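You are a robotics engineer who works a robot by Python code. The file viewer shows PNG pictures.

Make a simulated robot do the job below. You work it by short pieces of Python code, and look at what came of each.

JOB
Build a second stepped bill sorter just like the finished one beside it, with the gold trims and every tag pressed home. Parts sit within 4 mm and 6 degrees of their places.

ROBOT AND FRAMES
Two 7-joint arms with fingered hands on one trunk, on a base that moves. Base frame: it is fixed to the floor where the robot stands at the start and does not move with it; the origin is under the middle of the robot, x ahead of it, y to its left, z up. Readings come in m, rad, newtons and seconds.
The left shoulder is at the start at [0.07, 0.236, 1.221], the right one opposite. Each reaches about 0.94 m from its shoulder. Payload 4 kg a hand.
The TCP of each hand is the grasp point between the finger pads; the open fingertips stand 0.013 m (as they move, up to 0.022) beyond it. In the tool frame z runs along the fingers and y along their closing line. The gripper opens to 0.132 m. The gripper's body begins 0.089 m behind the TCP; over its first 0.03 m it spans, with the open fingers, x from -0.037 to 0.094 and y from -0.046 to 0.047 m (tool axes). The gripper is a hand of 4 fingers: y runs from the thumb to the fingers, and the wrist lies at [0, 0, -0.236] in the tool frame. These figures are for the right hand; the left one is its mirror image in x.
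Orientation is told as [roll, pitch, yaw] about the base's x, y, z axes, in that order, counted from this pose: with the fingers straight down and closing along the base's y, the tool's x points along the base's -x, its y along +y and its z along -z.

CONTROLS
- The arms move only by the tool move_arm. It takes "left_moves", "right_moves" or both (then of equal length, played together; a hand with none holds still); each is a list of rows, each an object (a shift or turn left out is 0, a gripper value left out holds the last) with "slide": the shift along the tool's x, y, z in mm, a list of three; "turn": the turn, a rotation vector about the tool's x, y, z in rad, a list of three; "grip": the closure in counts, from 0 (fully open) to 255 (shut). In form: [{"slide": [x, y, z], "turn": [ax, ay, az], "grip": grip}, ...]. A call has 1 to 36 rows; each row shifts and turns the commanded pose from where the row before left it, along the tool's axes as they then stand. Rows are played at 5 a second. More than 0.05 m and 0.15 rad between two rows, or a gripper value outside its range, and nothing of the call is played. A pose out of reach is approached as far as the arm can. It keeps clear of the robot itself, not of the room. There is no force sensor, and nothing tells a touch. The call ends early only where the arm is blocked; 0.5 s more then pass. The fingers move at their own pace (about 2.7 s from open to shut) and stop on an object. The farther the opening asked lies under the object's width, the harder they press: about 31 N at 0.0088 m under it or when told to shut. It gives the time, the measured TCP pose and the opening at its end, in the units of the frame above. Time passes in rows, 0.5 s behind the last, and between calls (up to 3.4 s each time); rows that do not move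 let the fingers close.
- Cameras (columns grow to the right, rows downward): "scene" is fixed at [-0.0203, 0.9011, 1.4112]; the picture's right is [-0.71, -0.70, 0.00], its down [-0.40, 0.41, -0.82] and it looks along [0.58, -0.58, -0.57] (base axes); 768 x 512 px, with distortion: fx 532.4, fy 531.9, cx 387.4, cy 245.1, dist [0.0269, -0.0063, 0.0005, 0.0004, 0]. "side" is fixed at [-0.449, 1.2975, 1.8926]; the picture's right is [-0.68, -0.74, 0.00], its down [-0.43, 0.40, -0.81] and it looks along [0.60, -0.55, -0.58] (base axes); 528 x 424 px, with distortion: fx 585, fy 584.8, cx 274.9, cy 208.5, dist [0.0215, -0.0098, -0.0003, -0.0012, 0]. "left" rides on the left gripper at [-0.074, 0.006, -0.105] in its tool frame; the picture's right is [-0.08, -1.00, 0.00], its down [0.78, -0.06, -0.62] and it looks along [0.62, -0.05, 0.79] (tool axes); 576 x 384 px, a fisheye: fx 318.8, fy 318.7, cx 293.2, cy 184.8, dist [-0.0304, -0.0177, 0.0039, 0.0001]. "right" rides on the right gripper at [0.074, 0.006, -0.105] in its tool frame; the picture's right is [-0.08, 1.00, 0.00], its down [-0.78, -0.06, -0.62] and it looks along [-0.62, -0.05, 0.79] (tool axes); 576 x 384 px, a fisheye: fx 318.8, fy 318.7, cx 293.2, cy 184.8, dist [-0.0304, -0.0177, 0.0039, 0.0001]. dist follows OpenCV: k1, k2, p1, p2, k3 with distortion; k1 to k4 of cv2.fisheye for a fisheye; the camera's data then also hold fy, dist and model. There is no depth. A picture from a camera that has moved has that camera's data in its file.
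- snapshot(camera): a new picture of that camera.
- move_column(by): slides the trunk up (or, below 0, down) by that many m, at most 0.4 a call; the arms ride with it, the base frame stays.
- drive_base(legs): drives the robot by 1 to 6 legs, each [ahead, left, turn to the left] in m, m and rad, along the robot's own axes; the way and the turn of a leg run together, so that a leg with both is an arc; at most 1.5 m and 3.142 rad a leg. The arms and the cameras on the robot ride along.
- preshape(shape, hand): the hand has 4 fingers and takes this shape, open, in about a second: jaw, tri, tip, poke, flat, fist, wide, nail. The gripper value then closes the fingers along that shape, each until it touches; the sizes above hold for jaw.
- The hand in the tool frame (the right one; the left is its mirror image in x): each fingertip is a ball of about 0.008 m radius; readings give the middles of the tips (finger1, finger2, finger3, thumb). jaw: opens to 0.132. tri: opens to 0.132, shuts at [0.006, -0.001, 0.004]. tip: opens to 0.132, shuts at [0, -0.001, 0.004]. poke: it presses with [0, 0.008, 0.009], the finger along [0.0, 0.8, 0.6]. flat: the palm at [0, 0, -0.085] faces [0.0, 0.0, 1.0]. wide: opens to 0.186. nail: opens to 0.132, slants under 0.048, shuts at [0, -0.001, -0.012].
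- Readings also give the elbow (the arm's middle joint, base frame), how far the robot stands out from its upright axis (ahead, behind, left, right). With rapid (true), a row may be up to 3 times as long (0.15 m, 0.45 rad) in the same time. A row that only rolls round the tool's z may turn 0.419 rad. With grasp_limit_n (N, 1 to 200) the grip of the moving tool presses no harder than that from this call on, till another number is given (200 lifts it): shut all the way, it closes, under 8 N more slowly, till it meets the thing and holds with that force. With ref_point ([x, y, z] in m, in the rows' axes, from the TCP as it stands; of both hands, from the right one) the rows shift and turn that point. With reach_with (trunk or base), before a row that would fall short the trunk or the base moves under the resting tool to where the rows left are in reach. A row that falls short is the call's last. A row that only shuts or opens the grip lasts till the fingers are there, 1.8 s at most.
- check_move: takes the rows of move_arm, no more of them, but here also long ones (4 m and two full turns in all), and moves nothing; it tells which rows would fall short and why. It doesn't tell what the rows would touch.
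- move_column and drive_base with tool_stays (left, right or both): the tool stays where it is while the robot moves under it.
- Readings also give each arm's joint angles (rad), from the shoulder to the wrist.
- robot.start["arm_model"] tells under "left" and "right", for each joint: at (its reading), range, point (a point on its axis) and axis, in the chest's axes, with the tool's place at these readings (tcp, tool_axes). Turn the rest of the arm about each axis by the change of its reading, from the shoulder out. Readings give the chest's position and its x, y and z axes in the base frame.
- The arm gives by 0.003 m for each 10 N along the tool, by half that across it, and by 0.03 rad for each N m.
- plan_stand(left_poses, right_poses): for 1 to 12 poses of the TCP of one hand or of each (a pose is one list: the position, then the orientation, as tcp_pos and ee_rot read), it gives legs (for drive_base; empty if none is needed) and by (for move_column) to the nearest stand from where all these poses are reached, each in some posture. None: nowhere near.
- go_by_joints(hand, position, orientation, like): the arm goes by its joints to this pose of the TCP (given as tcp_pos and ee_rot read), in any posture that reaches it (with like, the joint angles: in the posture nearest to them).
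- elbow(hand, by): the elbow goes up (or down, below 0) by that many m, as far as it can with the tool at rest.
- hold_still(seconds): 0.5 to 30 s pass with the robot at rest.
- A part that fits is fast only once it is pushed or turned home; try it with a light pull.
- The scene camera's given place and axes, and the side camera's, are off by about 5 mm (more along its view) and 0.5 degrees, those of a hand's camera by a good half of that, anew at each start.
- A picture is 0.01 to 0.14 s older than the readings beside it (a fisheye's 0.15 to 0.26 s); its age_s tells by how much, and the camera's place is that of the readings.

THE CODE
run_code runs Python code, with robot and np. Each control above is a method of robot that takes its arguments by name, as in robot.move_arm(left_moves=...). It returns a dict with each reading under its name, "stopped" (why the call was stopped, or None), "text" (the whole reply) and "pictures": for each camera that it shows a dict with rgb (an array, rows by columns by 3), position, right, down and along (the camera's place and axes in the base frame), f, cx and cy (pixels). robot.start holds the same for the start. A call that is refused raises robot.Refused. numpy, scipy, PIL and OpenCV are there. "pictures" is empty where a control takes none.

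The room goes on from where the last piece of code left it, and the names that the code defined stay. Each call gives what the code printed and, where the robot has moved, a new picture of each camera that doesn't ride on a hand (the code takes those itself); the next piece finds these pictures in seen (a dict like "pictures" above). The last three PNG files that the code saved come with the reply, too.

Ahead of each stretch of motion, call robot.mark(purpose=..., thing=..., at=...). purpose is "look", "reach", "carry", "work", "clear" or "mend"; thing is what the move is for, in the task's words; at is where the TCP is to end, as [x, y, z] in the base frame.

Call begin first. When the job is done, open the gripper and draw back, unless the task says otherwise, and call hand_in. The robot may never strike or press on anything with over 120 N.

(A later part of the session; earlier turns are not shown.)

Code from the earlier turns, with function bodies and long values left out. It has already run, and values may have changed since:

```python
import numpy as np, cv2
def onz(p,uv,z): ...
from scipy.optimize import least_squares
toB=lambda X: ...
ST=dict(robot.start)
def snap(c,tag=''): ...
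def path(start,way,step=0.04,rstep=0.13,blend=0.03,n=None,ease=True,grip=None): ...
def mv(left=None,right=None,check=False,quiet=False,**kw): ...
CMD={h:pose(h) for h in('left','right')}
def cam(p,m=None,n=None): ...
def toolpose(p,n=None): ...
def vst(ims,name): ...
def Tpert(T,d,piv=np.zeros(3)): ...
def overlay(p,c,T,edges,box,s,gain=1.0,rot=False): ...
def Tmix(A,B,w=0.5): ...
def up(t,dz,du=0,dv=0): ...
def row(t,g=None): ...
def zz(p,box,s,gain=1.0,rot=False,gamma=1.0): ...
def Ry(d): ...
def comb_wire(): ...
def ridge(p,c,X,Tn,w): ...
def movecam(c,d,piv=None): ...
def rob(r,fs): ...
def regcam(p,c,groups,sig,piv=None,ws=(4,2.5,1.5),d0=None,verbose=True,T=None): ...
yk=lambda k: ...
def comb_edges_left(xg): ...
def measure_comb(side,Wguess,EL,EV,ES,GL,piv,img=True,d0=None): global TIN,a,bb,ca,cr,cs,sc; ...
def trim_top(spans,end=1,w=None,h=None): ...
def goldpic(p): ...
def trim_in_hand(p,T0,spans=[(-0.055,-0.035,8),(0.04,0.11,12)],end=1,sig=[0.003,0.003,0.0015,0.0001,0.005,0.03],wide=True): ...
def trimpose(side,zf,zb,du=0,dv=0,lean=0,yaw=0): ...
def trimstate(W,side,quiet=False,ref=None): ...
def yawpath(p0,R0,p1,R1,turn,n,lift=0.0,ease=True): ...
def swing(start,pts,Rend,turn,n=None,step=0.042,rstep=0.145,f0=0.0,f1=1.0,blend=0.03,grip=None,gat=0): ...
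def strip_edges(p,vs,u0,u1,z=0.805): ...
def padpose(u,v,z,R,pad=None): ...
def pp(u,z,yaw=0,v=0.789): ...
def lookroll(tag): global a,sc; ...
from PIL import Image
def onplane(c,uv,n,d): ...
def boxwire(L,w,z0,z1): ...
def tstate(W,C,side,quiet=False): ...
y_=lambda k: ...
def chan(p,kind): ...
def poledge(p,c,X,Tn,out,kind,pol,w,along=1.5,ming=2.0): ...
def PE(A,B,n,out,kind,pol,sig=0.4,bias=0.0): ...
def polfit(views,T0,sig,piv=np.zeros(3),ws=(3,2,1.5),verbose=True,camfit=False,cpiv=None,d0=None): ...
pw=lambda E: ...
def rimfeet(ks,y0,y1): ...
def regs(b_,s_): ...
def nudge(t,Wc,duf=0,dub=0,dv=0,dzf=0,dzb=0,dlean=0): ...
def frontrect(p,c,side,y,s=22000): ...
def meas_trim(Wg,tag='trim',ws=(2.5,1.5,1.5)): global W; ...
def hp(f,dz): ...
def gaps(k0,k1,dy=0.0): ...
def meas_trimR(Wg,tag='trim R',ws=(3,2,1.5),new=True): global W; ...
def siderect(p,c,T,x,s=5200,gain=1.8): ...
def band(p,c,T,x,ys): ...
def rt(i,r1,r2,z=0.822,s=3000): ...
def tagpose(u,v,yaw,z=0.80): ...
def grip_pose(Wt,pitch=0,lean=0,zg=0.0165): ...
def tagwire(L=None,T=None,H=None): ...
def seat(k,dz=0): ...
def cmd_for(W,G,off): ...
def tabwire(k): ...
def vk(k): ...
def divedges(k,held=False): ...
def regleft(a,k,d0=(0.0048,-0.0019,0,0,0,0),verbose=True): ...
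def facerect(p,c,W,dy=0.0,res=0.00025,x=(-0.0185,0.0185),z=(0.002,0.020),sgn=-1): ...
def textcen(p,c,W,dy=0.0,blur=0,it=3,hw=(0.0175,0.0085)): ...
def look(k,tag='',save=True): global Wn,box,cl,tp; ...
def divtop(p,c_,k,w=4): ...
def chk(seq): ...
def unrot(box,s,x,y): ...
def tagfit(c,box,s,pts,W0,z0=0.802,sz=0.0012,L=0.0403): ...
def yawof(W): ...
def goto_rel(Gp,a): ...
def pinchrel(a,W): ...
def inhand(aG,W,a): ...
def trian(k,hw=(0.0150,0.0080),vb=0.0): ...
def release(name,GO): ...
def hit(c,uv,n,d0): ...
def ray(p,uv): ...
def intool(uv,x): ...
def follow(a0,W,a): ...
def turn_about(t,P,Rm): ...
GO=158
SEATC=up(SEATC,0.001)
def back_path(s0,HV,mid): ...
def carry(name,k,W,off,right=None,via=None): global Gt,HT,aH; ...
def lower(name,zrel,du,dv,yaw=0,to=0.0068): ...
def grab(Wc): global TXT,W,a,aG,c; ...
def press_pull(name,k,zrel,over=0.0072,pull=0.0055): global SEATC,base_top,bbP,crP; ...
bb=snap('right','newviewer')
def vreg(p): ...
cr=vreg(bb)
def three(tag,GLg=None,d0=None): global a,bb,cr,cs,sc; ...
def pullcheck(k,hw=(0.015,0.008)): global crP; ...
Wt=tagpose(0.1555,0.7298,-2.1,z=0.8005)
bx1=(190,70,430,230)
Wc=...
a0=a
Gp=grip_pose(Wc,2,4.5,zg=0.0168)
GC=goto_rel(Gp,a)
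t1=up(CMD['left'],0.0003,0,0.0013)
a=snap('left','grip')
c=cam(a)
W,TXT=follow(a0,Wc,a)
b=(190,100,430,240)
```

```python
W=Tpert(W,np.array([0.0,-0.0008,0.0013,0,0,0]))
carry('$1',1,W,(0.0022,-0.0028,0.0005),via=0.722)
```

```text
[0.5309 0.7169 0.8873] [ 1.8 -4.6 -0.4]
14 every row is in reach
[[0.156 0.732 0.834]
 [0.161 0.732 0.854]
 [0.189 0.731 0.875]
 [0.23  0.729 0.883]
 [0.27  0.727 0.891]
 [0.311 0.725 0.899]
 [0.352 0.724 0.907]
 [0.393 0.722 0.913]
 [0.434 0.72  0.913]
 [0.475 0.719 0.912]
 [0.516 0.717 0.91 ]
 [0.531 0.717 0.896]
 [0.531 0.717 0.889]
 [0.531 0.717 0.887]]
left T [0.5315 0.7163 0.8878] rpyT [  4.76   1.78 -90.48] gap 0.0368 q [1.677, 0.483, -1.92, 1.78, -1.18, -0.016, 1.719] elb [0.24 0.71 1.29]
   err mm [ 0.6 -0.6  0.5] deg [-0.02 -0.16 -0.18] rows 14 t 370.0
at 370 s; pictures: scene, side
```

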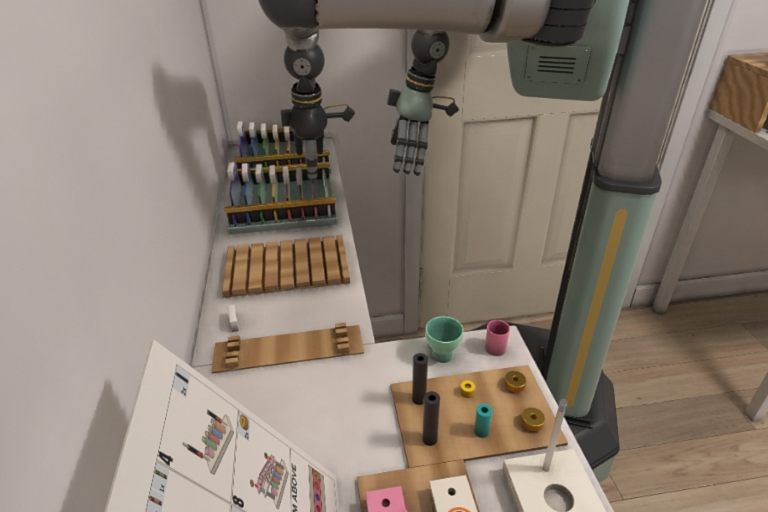

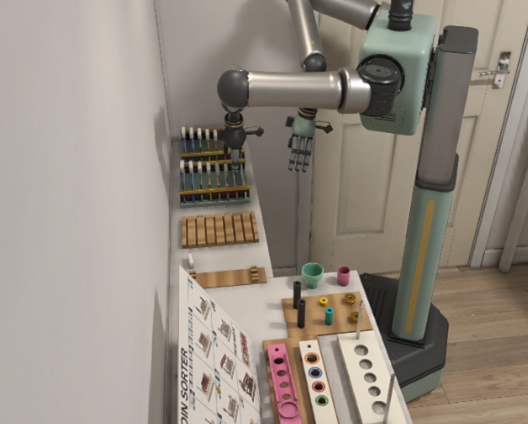

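```python
TXT=np.array([-0.0008,0.0112]); rel=look(1); W2,rel2=trian(1,vb=-0.0002,hw=(0.012,0.008))
print('print in the viewer',textcen(bb,cr,seat(1,0.0108),0,0,hw=(0.012,0.008))[0]*1000)
```

```text
viewer [-0.17 -0.01  0.61  0.48  0.1   0.16]
left d [ 3.7 -1.3  0.8  1.3  0.4 -2. ] rel mm [ 0.74 -1.08 16.42] deg [-0.03 -0.08 -0.24]
text left [-0.61 10.73] viewer [-1.47 11.23] seen-cmd [ 2.9 -3.9  1.6]
triangulated rel [ 0.92 -1.35 16.36] viewer x - left x -0.86 div top in viewer [0.71 0.74] in left [-0.06  0.02]
print in the viewer [0.3318 3.7979]
at 370 s; pictures: z1.png
```

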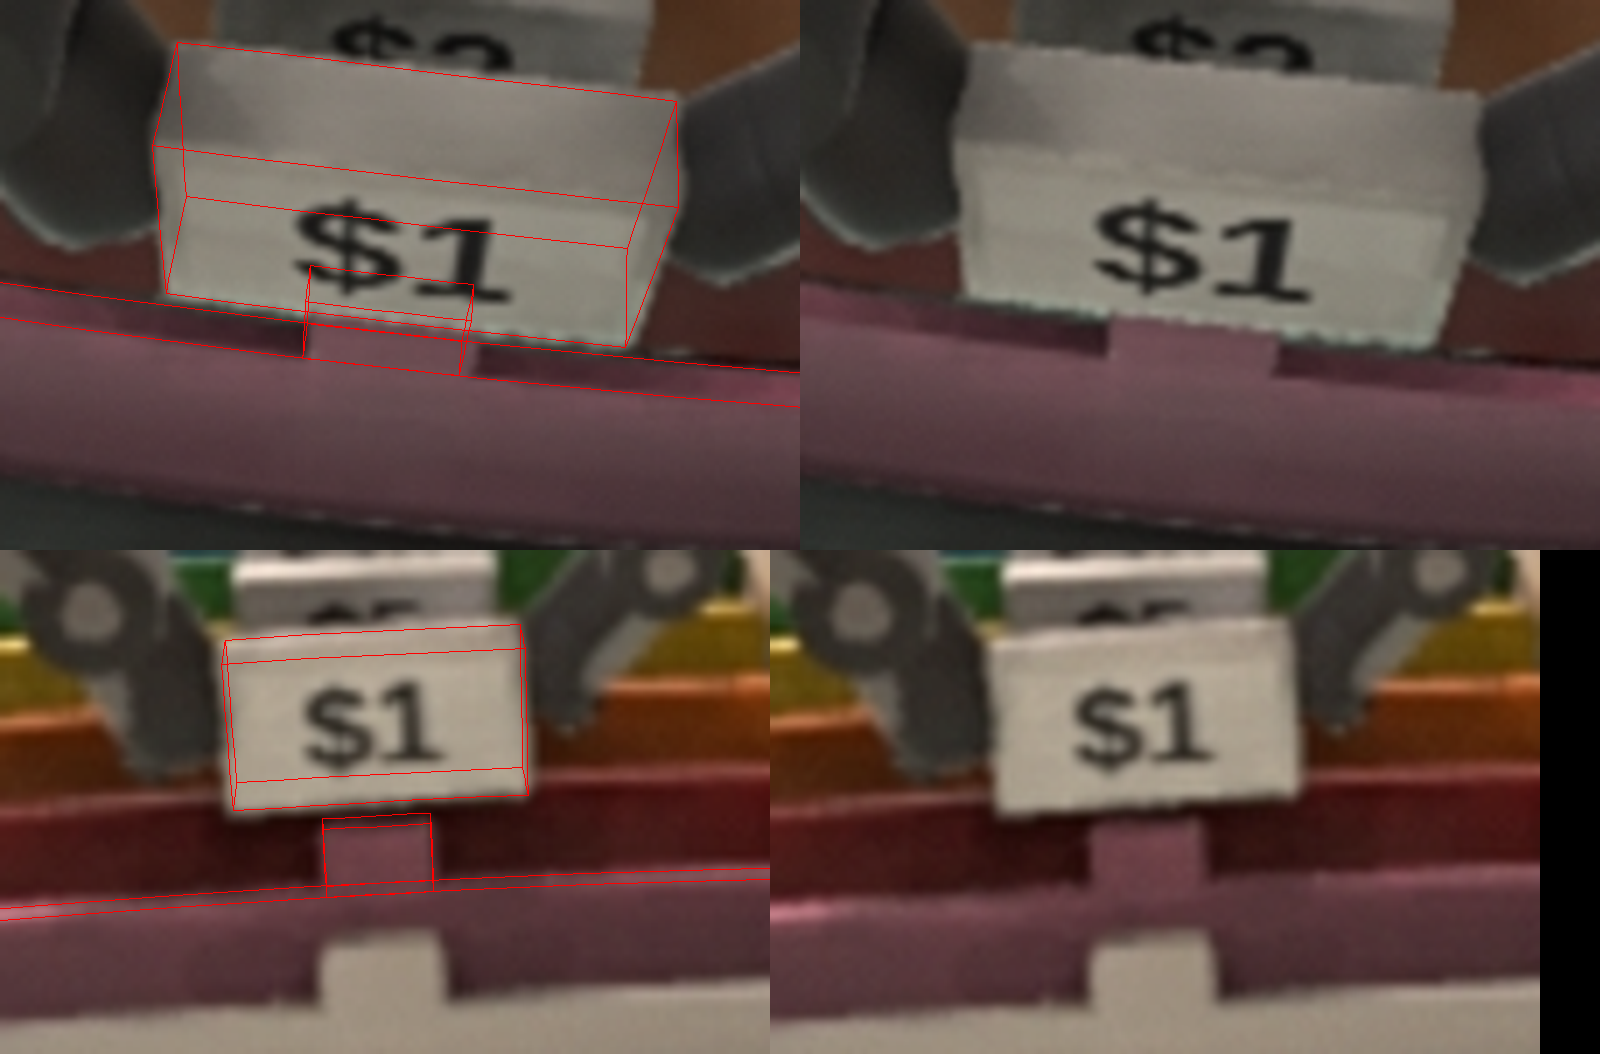

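```python
s0=CMD['left']; t1=up(s0,-0.0032,-0.0005,0.0009)
robot.mark(purpose='carry',thing='$1 tag',at=list(toB(t1[0])))
mv(left=[row(up(t1,0.0005)),row(t1)])
```

```text
left T [0.5308 0.7168 0.884 ] rpyT [  4.76   1.78 -90.48] gap 0.0368 q [1.67, 0.485, -1.923, 1.775, -1.176, -0.021, 1.714] elb [0.23 0.71 1.29]
   err mm [ 0.3 -1.  -0.1] deg [-0.02 -0.16 -0.18] rows 2 t 370.7
at 371 s; pictures: scene, side
```

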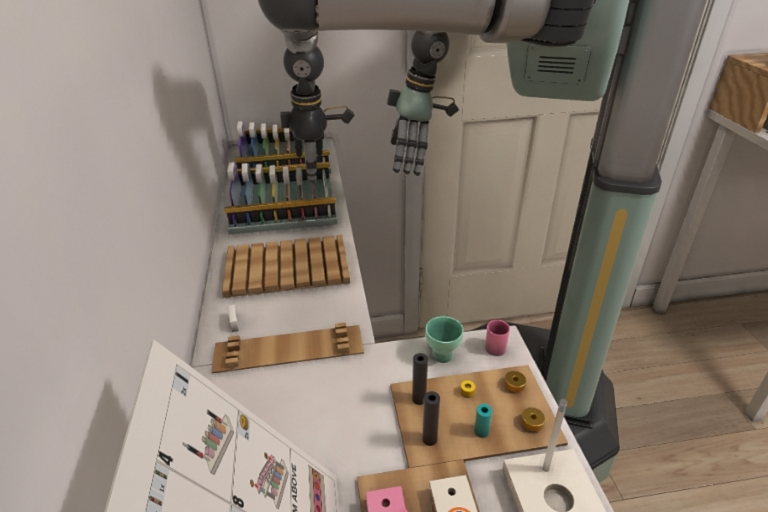

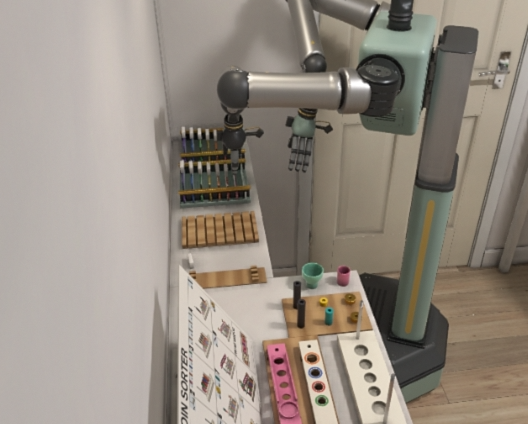

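```python
rel=look(1); W2,rel2=trian(1,vb=-0.0002,hw=(0.012,0.008))
```

```text
viewer [-0.1  -0.08  0.46  0.32  0.01  0.12]
left d [ 3.5 -1.4  0.9  1.5  0.3 -2.1] rel mm [-0.52  0.93 12.31] deg [ 0.03 -0.14 -0.21]
text left [-0.66 10.75] viewer [-1.33 12.15] seen-cmd [ 2.1 -2.8  0.7]
triangulated rel [-0.41 -0.12 13.45] viewer x - left x -0.63 div top in viewer [0.79 0.71] in left [-0.16 -0.1 ]
at 371 s; pictures: z1.png
```

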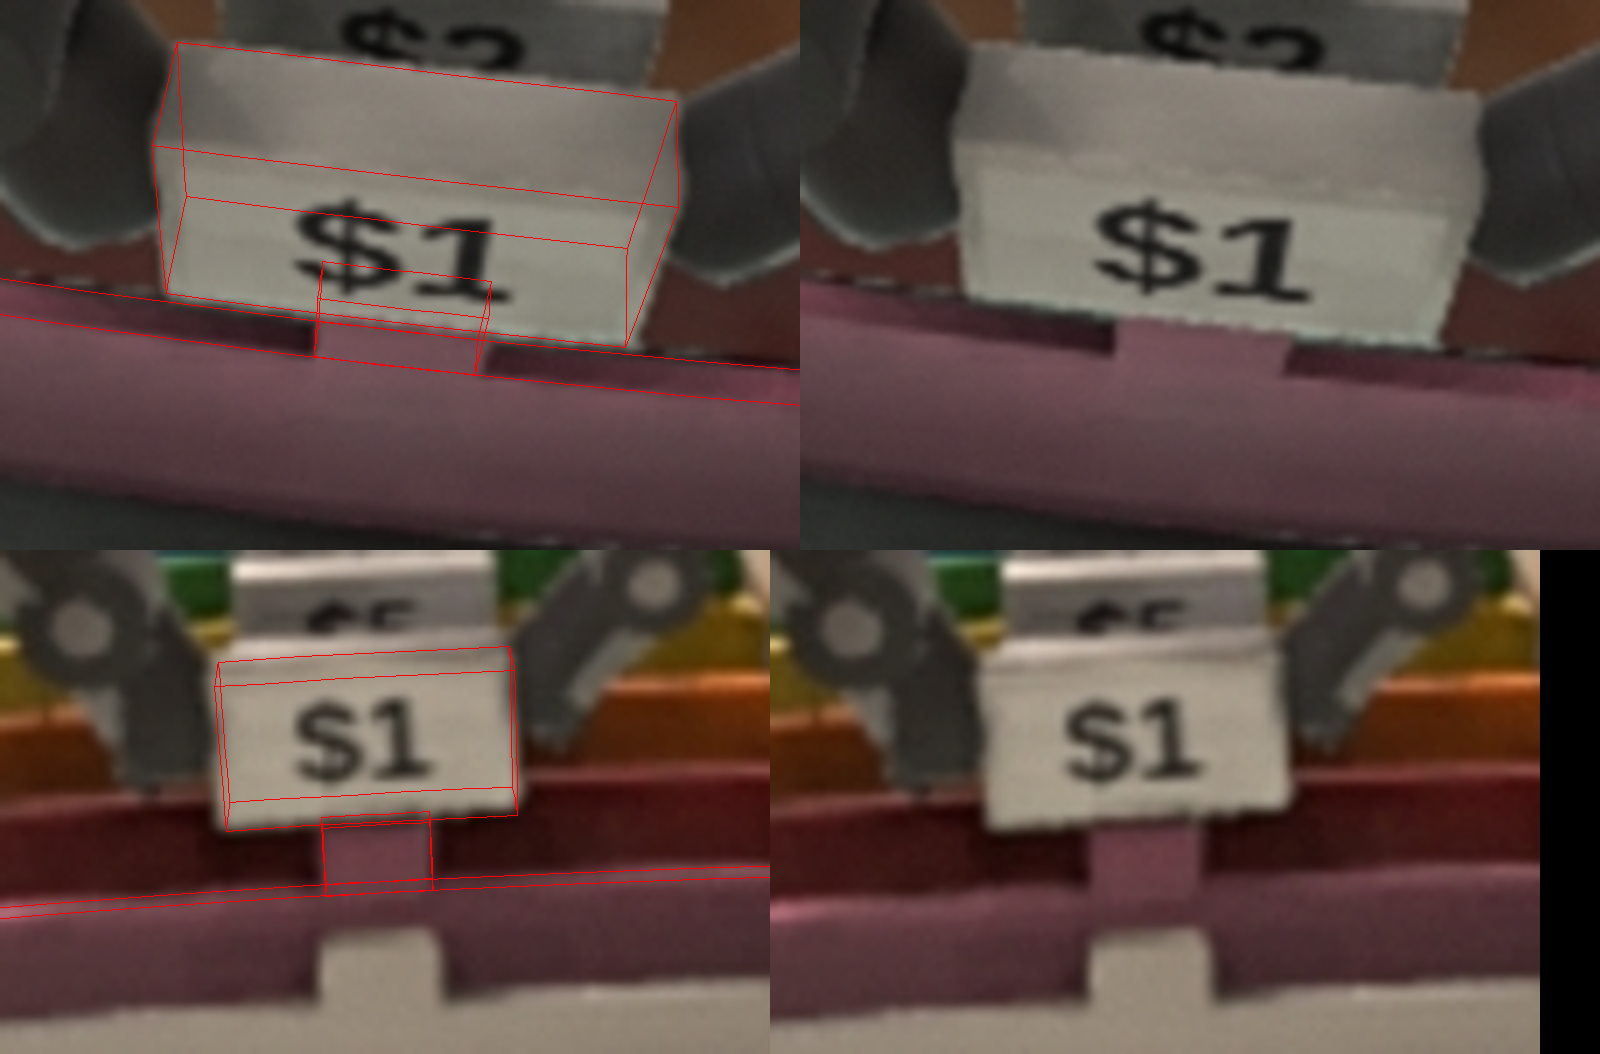

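```python
lower('$1',0.0131,0.0005,-0.0004,to=0.0068)
```

```text
left T [0.531  0.7174 0.8781] rpyT [  4.76   1.78 -90.48] gap 0.0368 q [1.658, 0.482, -1.927, 1.766, -1.168, -0.03, 1.709] elb [0.24 0.71 1.28]
   err mm [ 0.  -0.   0.3] deg [-0.02 -0.16 -0.18] rows 3 t 371.6
at 372 s; pictures: scene, side
```

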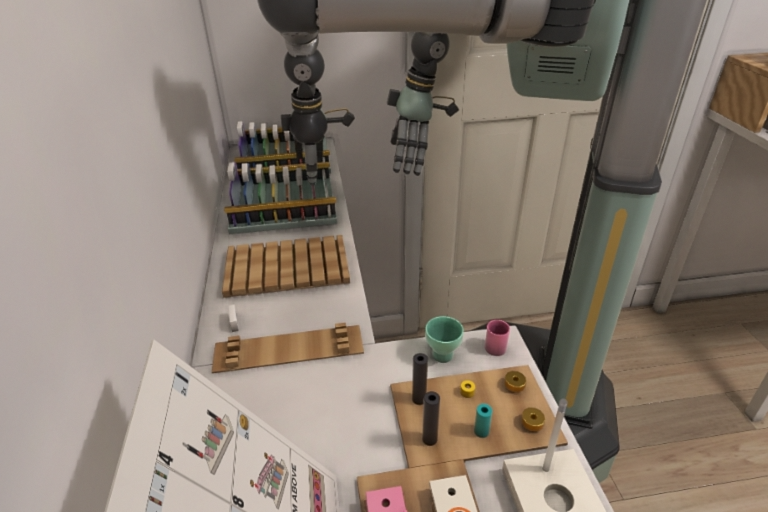

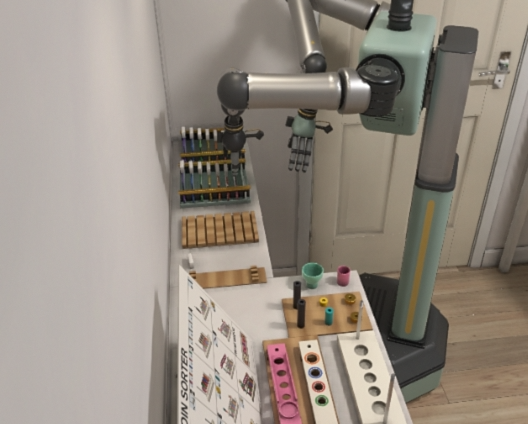

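```python
rel=look(1); W2,rel2=trian(1,vb=-0.0002,hw=(0.012,0.008))
```

```text
viewer [-0.03 -0.05  0.47  0.35 -0.02  0.06]
left d [ 4.3 -2.2 -1.8  1.8  1.1 -2.9] rel mm [0.02 0.09 5.61] deg [ 0.1  -0.09 -0.2 ]
text left [-0.58 10.76] viewer [-1.26 11.59] seen-cmd [ 2.2 -3.2  0.3]
triangulated rel [ 0.22 -0.48  6.05] viewer x - left x -0.67 div top in viewer [0.63 0.53] in left [-0.11  0.08]
at 372 s; pictures: z1.png
```

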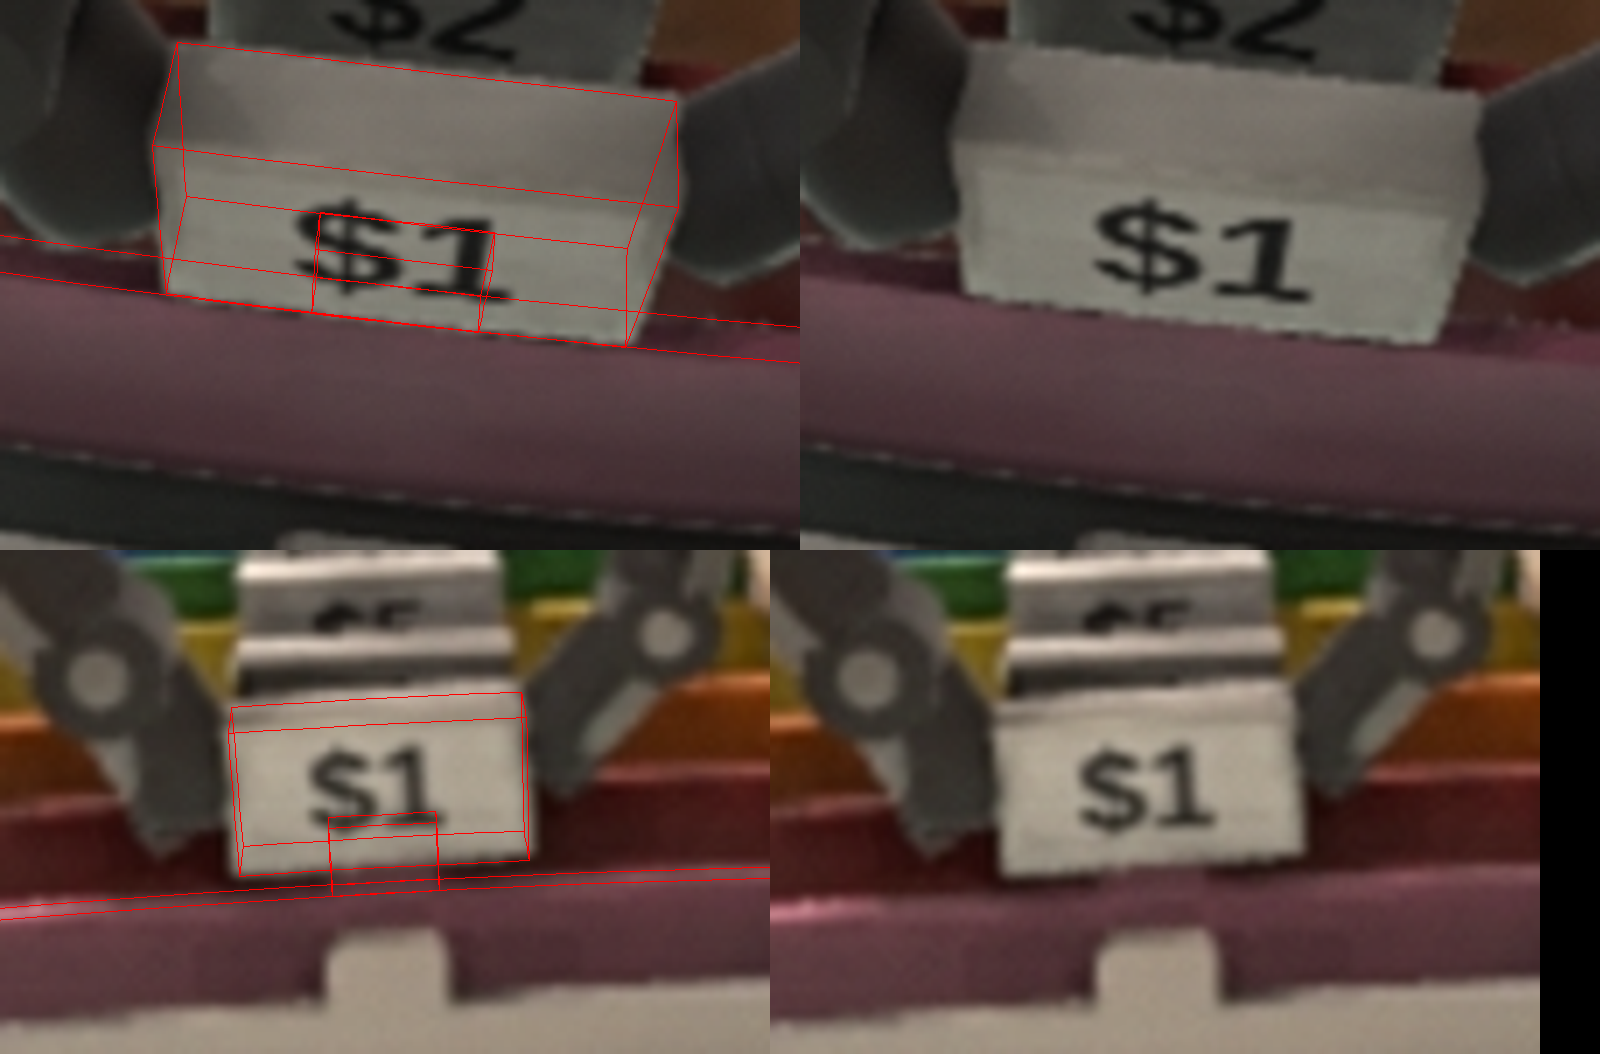

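```python
press_pull('$1',1,0.0058,over=0.0076,pull=0.0048)
```

```text
left T [0.5315 0.7181 0.8715] rpyT [  4.81   2.06 -90.54] gap 0.0369 q [1.642, 0.478, -1.932, 1.752, -1.159, -0.042, 1.695] elb [0.24 0.71 1.28]
   err mm [0.6 0.7 7.1] deg [ 0.27 -0.22 -0.24] rows 4 t 372.7
press about 27 N
left T [0.5301 0.7173 0.8781] rpyT [  4.7    1.66 -90.48] gap 0.0368 q [1.651, 0.482, -1.922, 1.765, -1.173, -0.033, 1.705] elb [0.24 0.71 1.28]
   err mm [-0.8 -0.1  1.3] deg [-0.13 -0.1  -0.18] rows 3 t 373.6
at 374 s; pictures: scene, side
```

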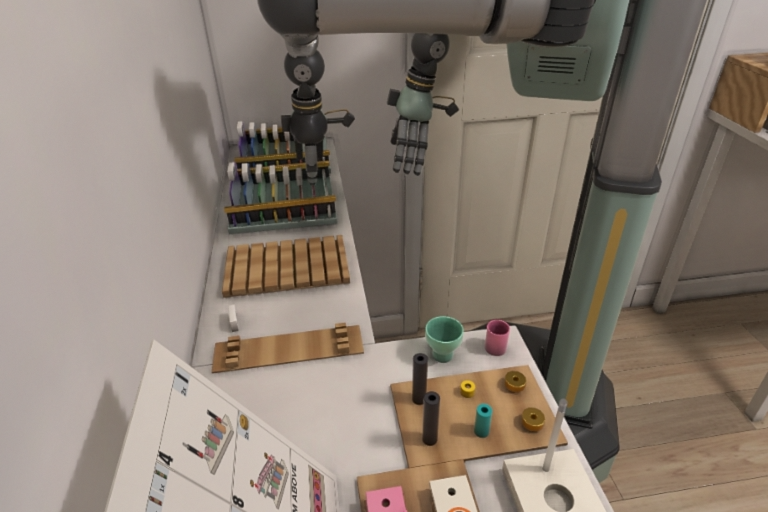

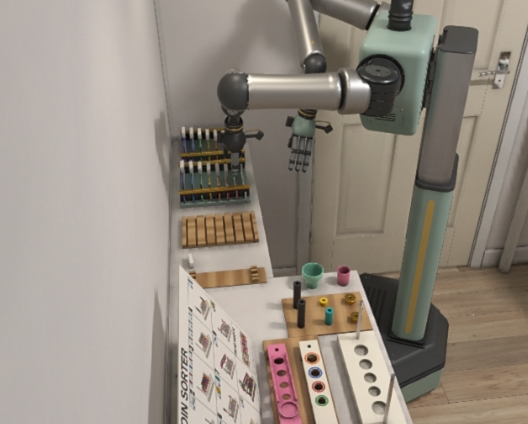

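```python
pullcheck(1,hw=(0.012,0.008))
```

```text
viewer [-0.24  0.01  0.65  0.52  0.15  0.21]
print pressed [-0.62 11.04] pulled [-1.52 13.69] divider before [0.63 0.53] pressed [0.59 0.39] pulled [3.18 3.54]
at 374 s; pictures: z2.png
```

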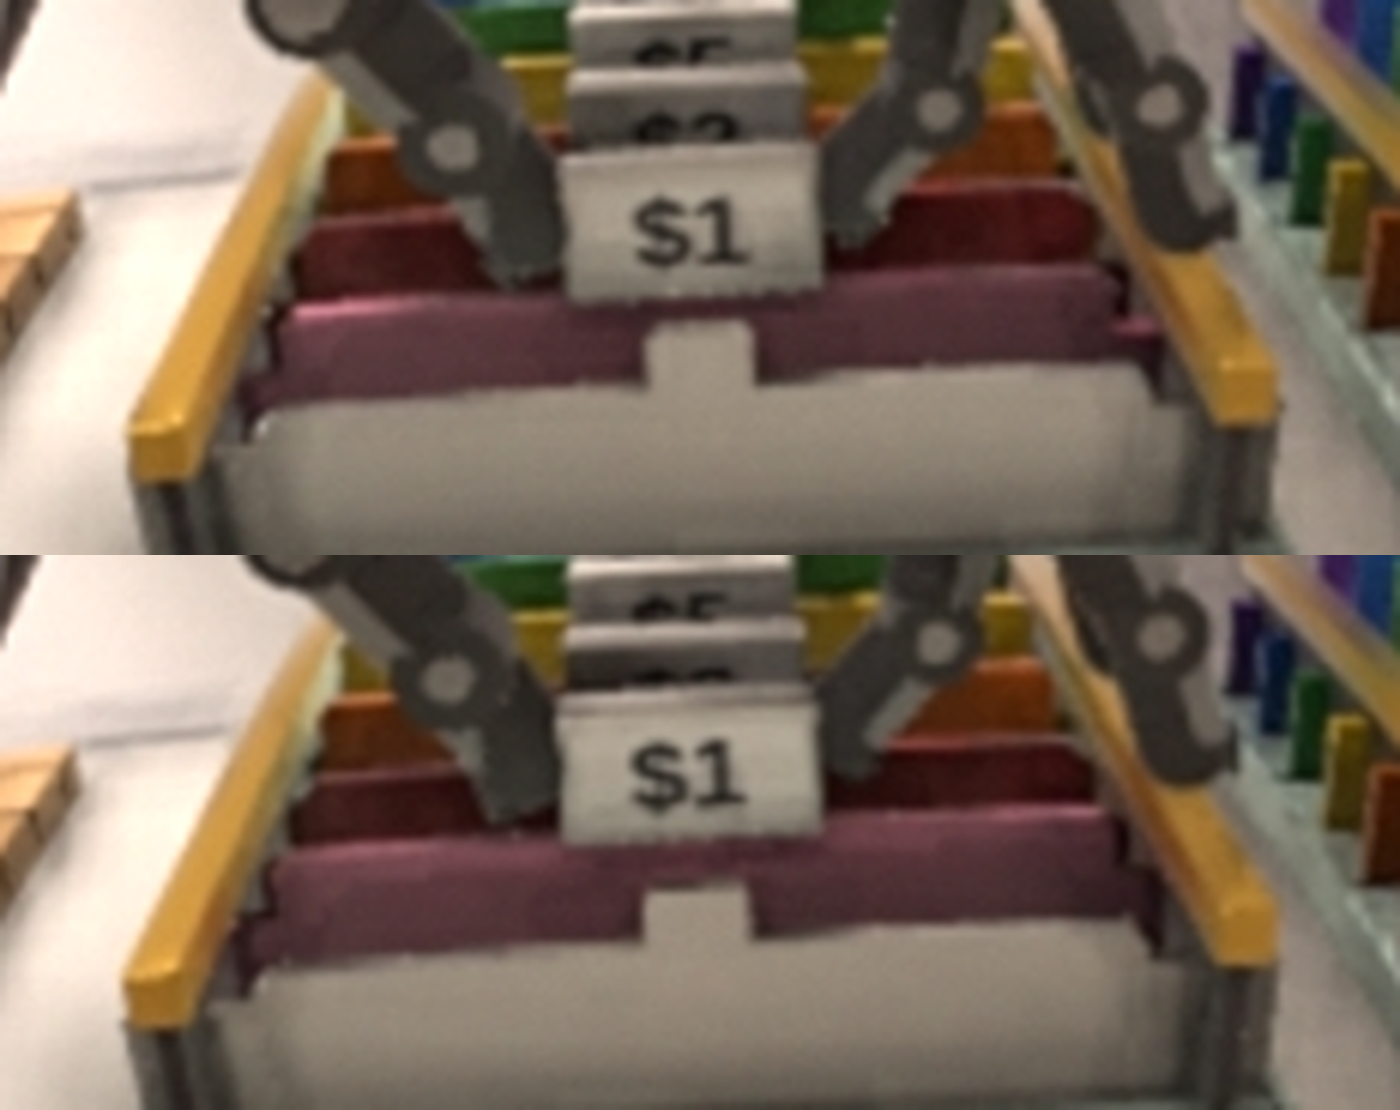

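```python
Wt=tagpose(0.1558,0.8725,6.5,z=0.801); Gp=grip_pose(Wt,4,4); HV=up(Gp,0.028,0.003,0.001)
s0=up(SEATC,0.0008); s1=up(s0,0.014)
seq=[row(s1)]+path(s1,[up(s0,0.046),(np.array([0.43,0.745,s0[0][2]+0.048]),Tmix(s0,HV,0.25)[1]),up(HV,0.02,0.03,-0.014),up(HV,0.002)],step=0.046,blend=0.04)+[row(HV)]
t=chk([row(s0)]+seq); print(t,len(seq)); print(np.round([r[0] for r in seq],3))
if t.startswith('every'):
    release('$1',GO)
    if ST['left_finger_gap']>0.044:
        robot.mark(purpose='reach',thing='CASH tag',at=list(toB(Gp[0])))
        mv(left=seq)
```

```text
every row is in reach 13
[[0.531 0.717 0.887]
 [0.53  0.718 0.909]
 [0.497 0.727 0.919]
 [0.454 0.739 0.92 ]
 [0.413 0.754 0.917]
 [0.373 0.772 0.909]
 [0.334 0.791 0.901]
 [0.294 0.809 0.892]
 [0.254 0.828 0.884]
 [0.215 0.847 0.876]
 [0.177 0.865 0.863]
 [0.159 0.873 0.853]
 [0.159 0.873 0.851]]
left T [0.5305 0.7162 0.8718] rpyT [  4.76   1.66 -90.48] gap 0.0504 q [1.644, 0.483, -1.923, 1.765, -1.166, -0.042, 1.703] elb [0.24 0.71 1.28]
   err mm [-0.4 -1.2 -1. ] deg [-0.13 -0.16 -0.18] rows 2 t 375.3
left T [0.1566 0.8713 0.8493] rpyT [  4.01   3.84 -83.2 ] gap 0.0504 q [1.747, 1.237, -2.136, 1.555, -1.075, 0.054, 0.878] elb [-0.01  0.63  1.27]
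   err mm [-2.4 -1.9 -1.2] deg [-0.16 -0.03  0.3 ] rows 13 t 378.5
at 379 s; pictures: scene, side
```

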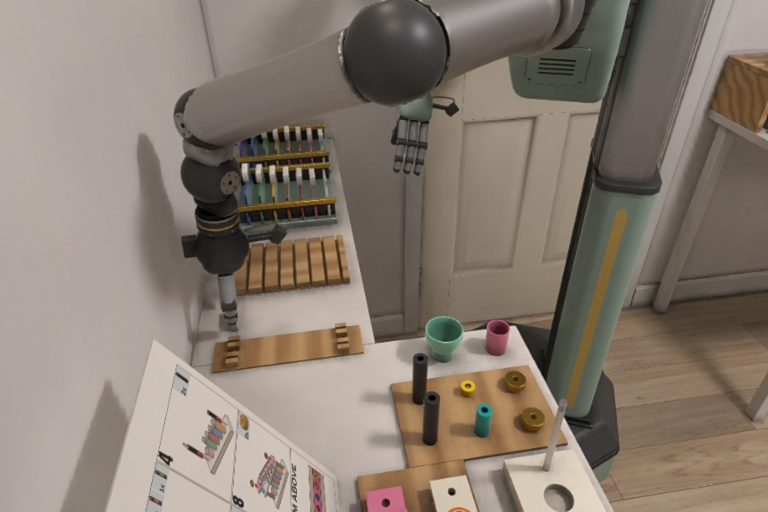

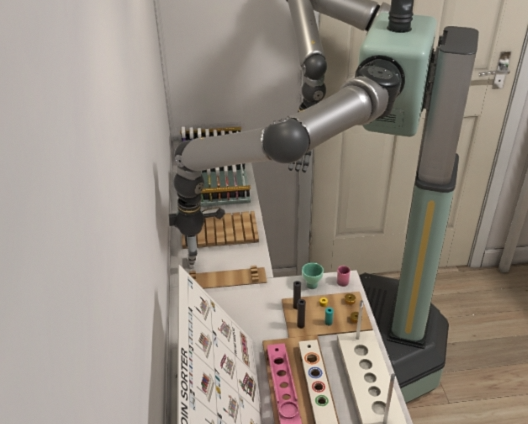

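```python
three('hoverC'); c=cam(a); print(toolpose(a)[0],ST['left_fingertips'])
bx1=(190,70,430,230)
vst([overlay(a,c,[Wt],[tagwire()],bx1,5,rot=True),zz(a,bx1,5,rot=True)],'z1.png')
Image.fromarray(a['rgb']).rotate(180).resize((1152,768),Image.LANCZOS).save('z2.png')
zz(bb,(170,175,430,350),5,1.3,True).save('z3.png'); print([divtop(bb,cr,k,2) for k in range(8)])
```

```text
viewer [-0.12 -0.1   0.41  0.27  0.08  0.09]
[0.1556 0.8713 0.8501] [[-0.0229, 0.1024, -0.0122], [0.0006, 0.0325, 0.0054], [0.0226, 0.1016, -0.0123], [-0.0011, -0.035, 0.0041]]
[array([0.6 , 0.69]), array([0.53, 0.6 ]), array([0.39, 0.75]), array([ 0.33, -0.95]), array([0.44, 0.3 ]), array([0.04, 0.14]), array([0.51, 0.26]), array([-1.32, -1.65])]
at 379 s; pictures: z1.png, z2.png, z3.png
```

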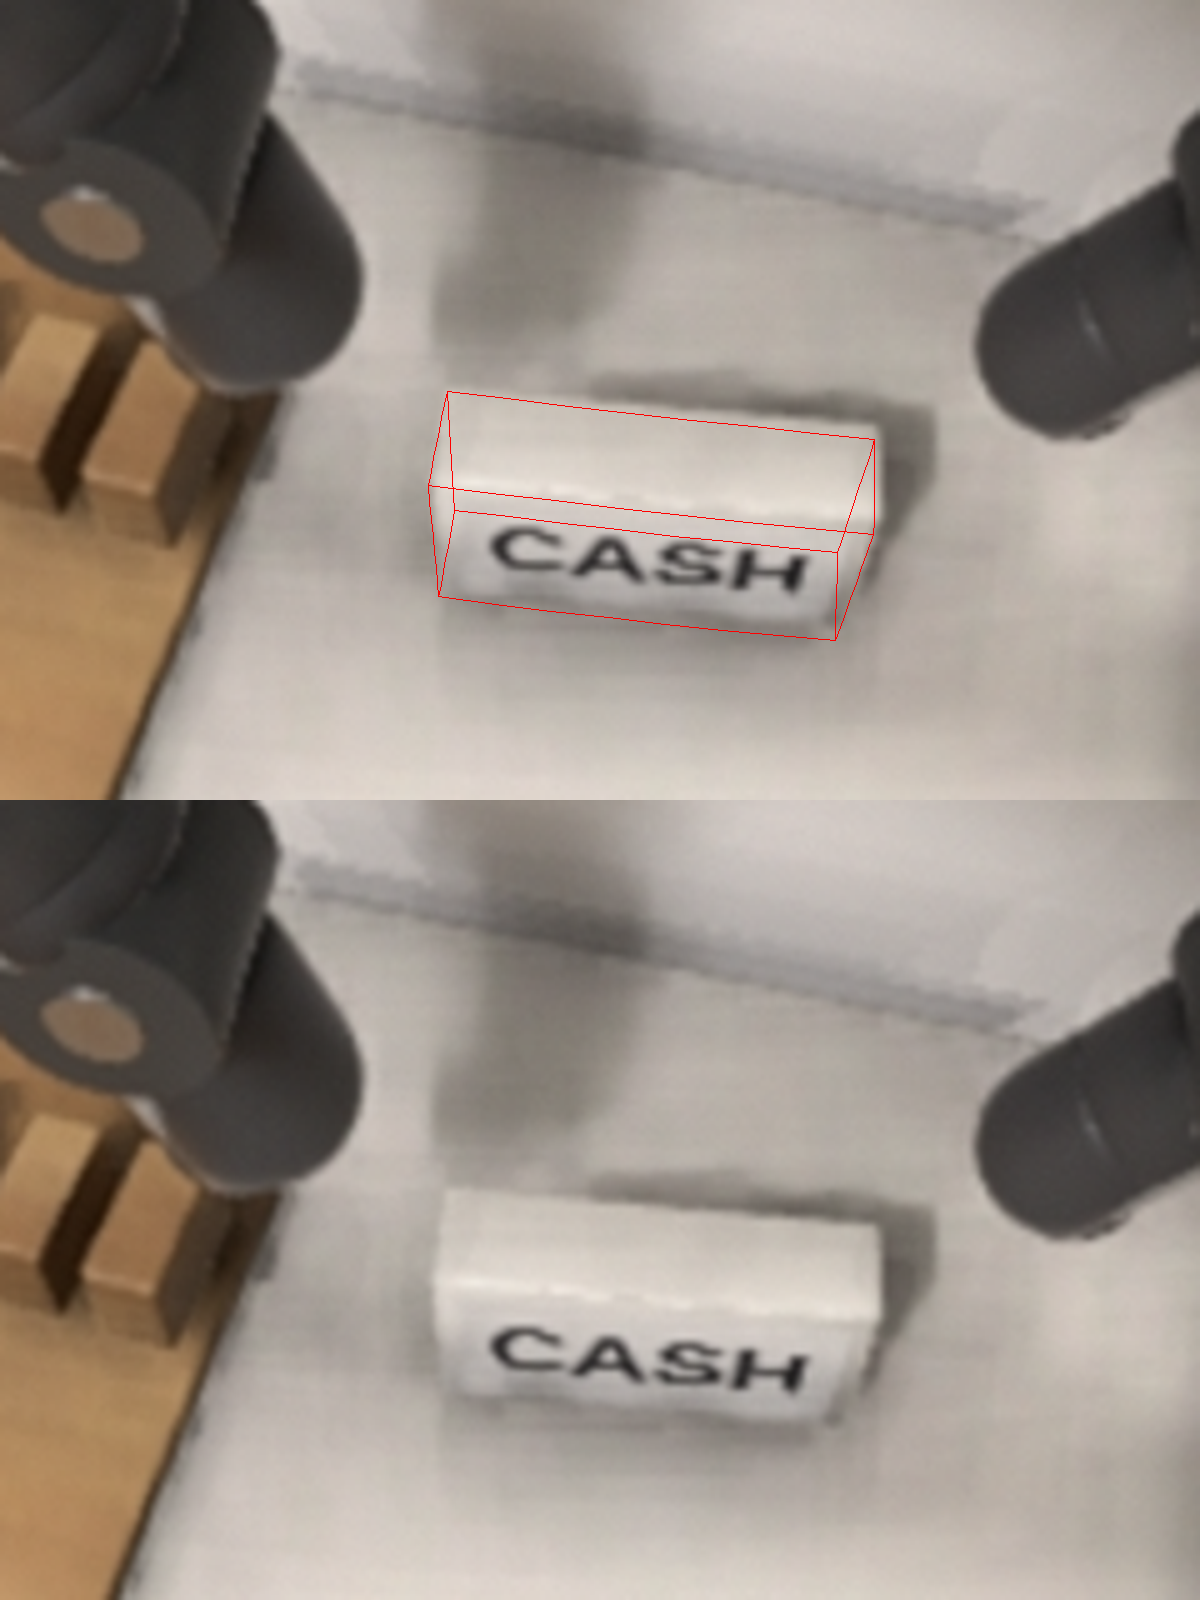

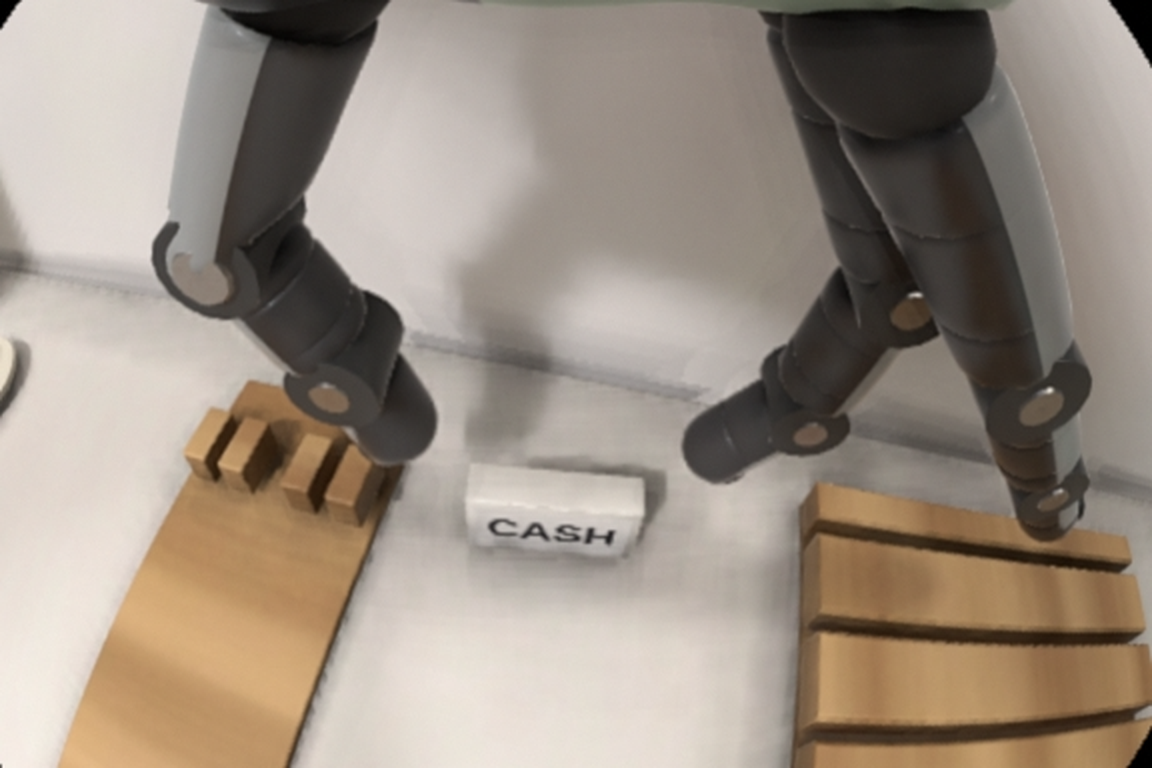

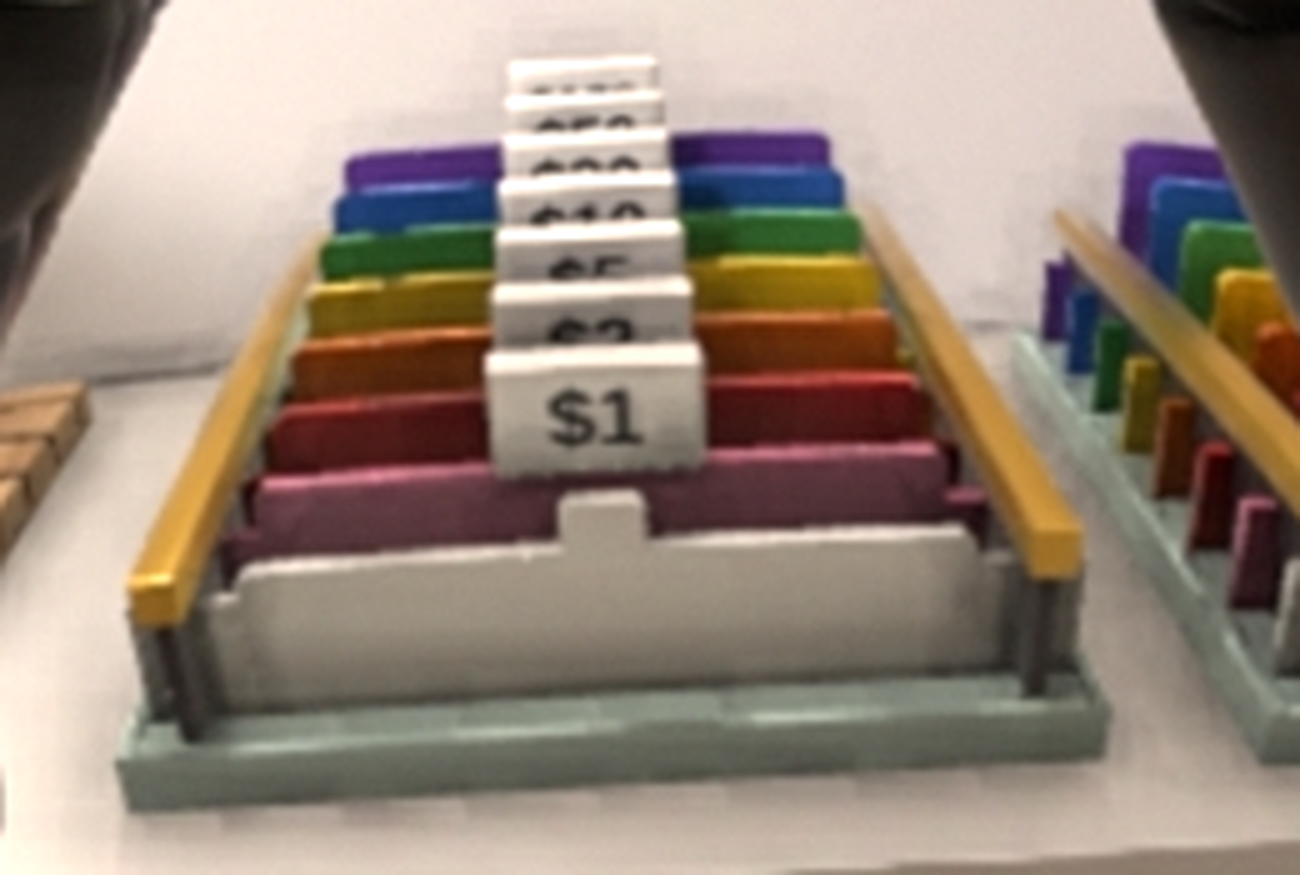

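```python
Wc=tagfit(c,bx1,5,dict(tbl=(447,388),tbr=(879,426),tfr=(879,520),tfl=(435,480),bfr=(840,625),bfl=(445,590)),Wt,L=0.041,z0=0.801)
zt=Wc[0][2]; blk=onz(c,unrot(bx1,5,152,492),zt+0.0155)[0]; foot=onz(c,unrot(bx1,5,170,545),zt+0.003)[0]; print('block corner',blk,foot,'to the tag middle',Wc[0][0]-foot[0])
a0=a; Gp=grip_pose(Wc,4,4,zg=0.0168); Gp=up(Gp,0,0.0006); GC=goto_rel(Gp,a); GC=up(GC,0,-0.001,0); print(Gp[0],GC[0])
if Wc[0][0]-foot[0]>0.048:
    mv(left=[row(up(GC,0.019)),row(up(GC,0.007)),row(up(GC,0.001)),row(GC)])
```

```text
[0.156  0.8734 8.0212 0.8015] rms px 0.34
block corner [0.1086 0.8601 0.817 ] [0.1077 0.8611 0.8045] to the tag middle 0.04833500448309655
[0.1568 0.873  0.8233] [0.1592 0.8749 0.8237]
left T [0.1585 0.8735 0.8225] rpyT [  4.01   3.55 -81.71] gap 0.0504 q [1.662, 1.199, -2.143, 1.506, -0.988, 0.054, 0.904] elb [0.   0.64 1.26]
   err mm [-0.8 -1.5 -1.2] deg [-0.44 -0.07  0.27] rows 4 t 379.6
at 380 s; pictures: scene, side
```

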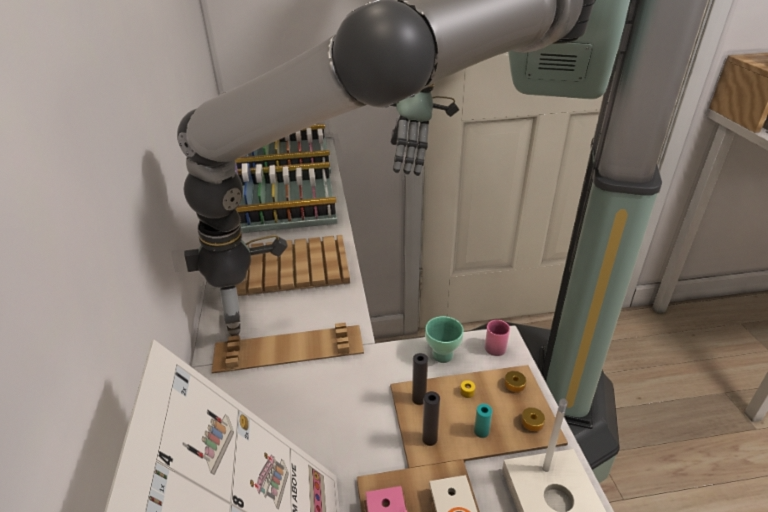

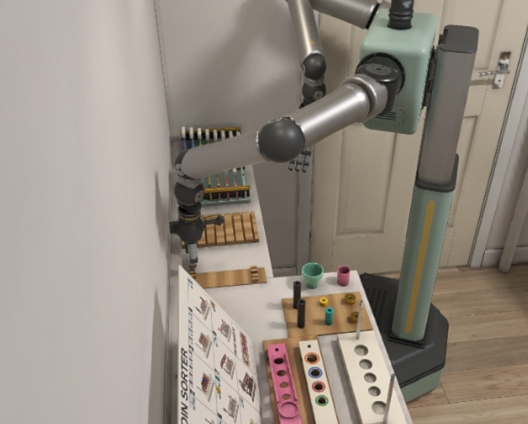

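```python
def follow(a0,W,a,hw=(0.0178,0.0062)):
    t0=textcen(a0,cam(a0),W,0,0.0007,hw=hw)[0]; c=cam(a)
    f=lambda x: (textcen(a,c,Tpert(W,np.array([x[0],x[1],0,0,0,0])),0,0.0007,hw=hw)[0]-t0)*1000
    x=least_squares(f,[0,0],x_scale=0.001,jac=lambda x: np.array([(f(x+d)-f(x-d))/0.0006 for d in np.eye(2)*0.0003]).T).x
    print('shift',np.round(x*1000,2),'text',np.round(t0*1000,2)); return Tpert(W,np.array([x[0],x[1],0,0,0,0])),t0
grab(Wc)
```

```text
[0.1581 0.8712 0.8232]
shift [ 0.31 -2.17] text [ 0.95 10.08]
pinch centre in the tag frame [ 1.3  0.1 16.6]
left T [0.1585 0.8736 0.8226] rpyT [  4.07   3.72 -81.88] gap 0.0367 q [1.662, 1.199, -2.143, 1.508, -0.99, 0.054, 0.904] elb [0.   0.64 1.26]
   err mm [-0.7 -1.3 -1.1] deg [-0.26 -0.11  0.09] rows 1 t 381.1
[[-0.0229, 0.091, -0.0024], [0.0001, 0.0261, 0.0049], [0.024, 0.09, -0.0017], [0.0004, -0.0273, 0.0027]]
shift [ 1.81 -1.21] text [ 0.95 10.08]
pinch centre in the tag frame [-0.2 -0.8 16.7]
at 381 s; pictures: scene, side, z1.png
```

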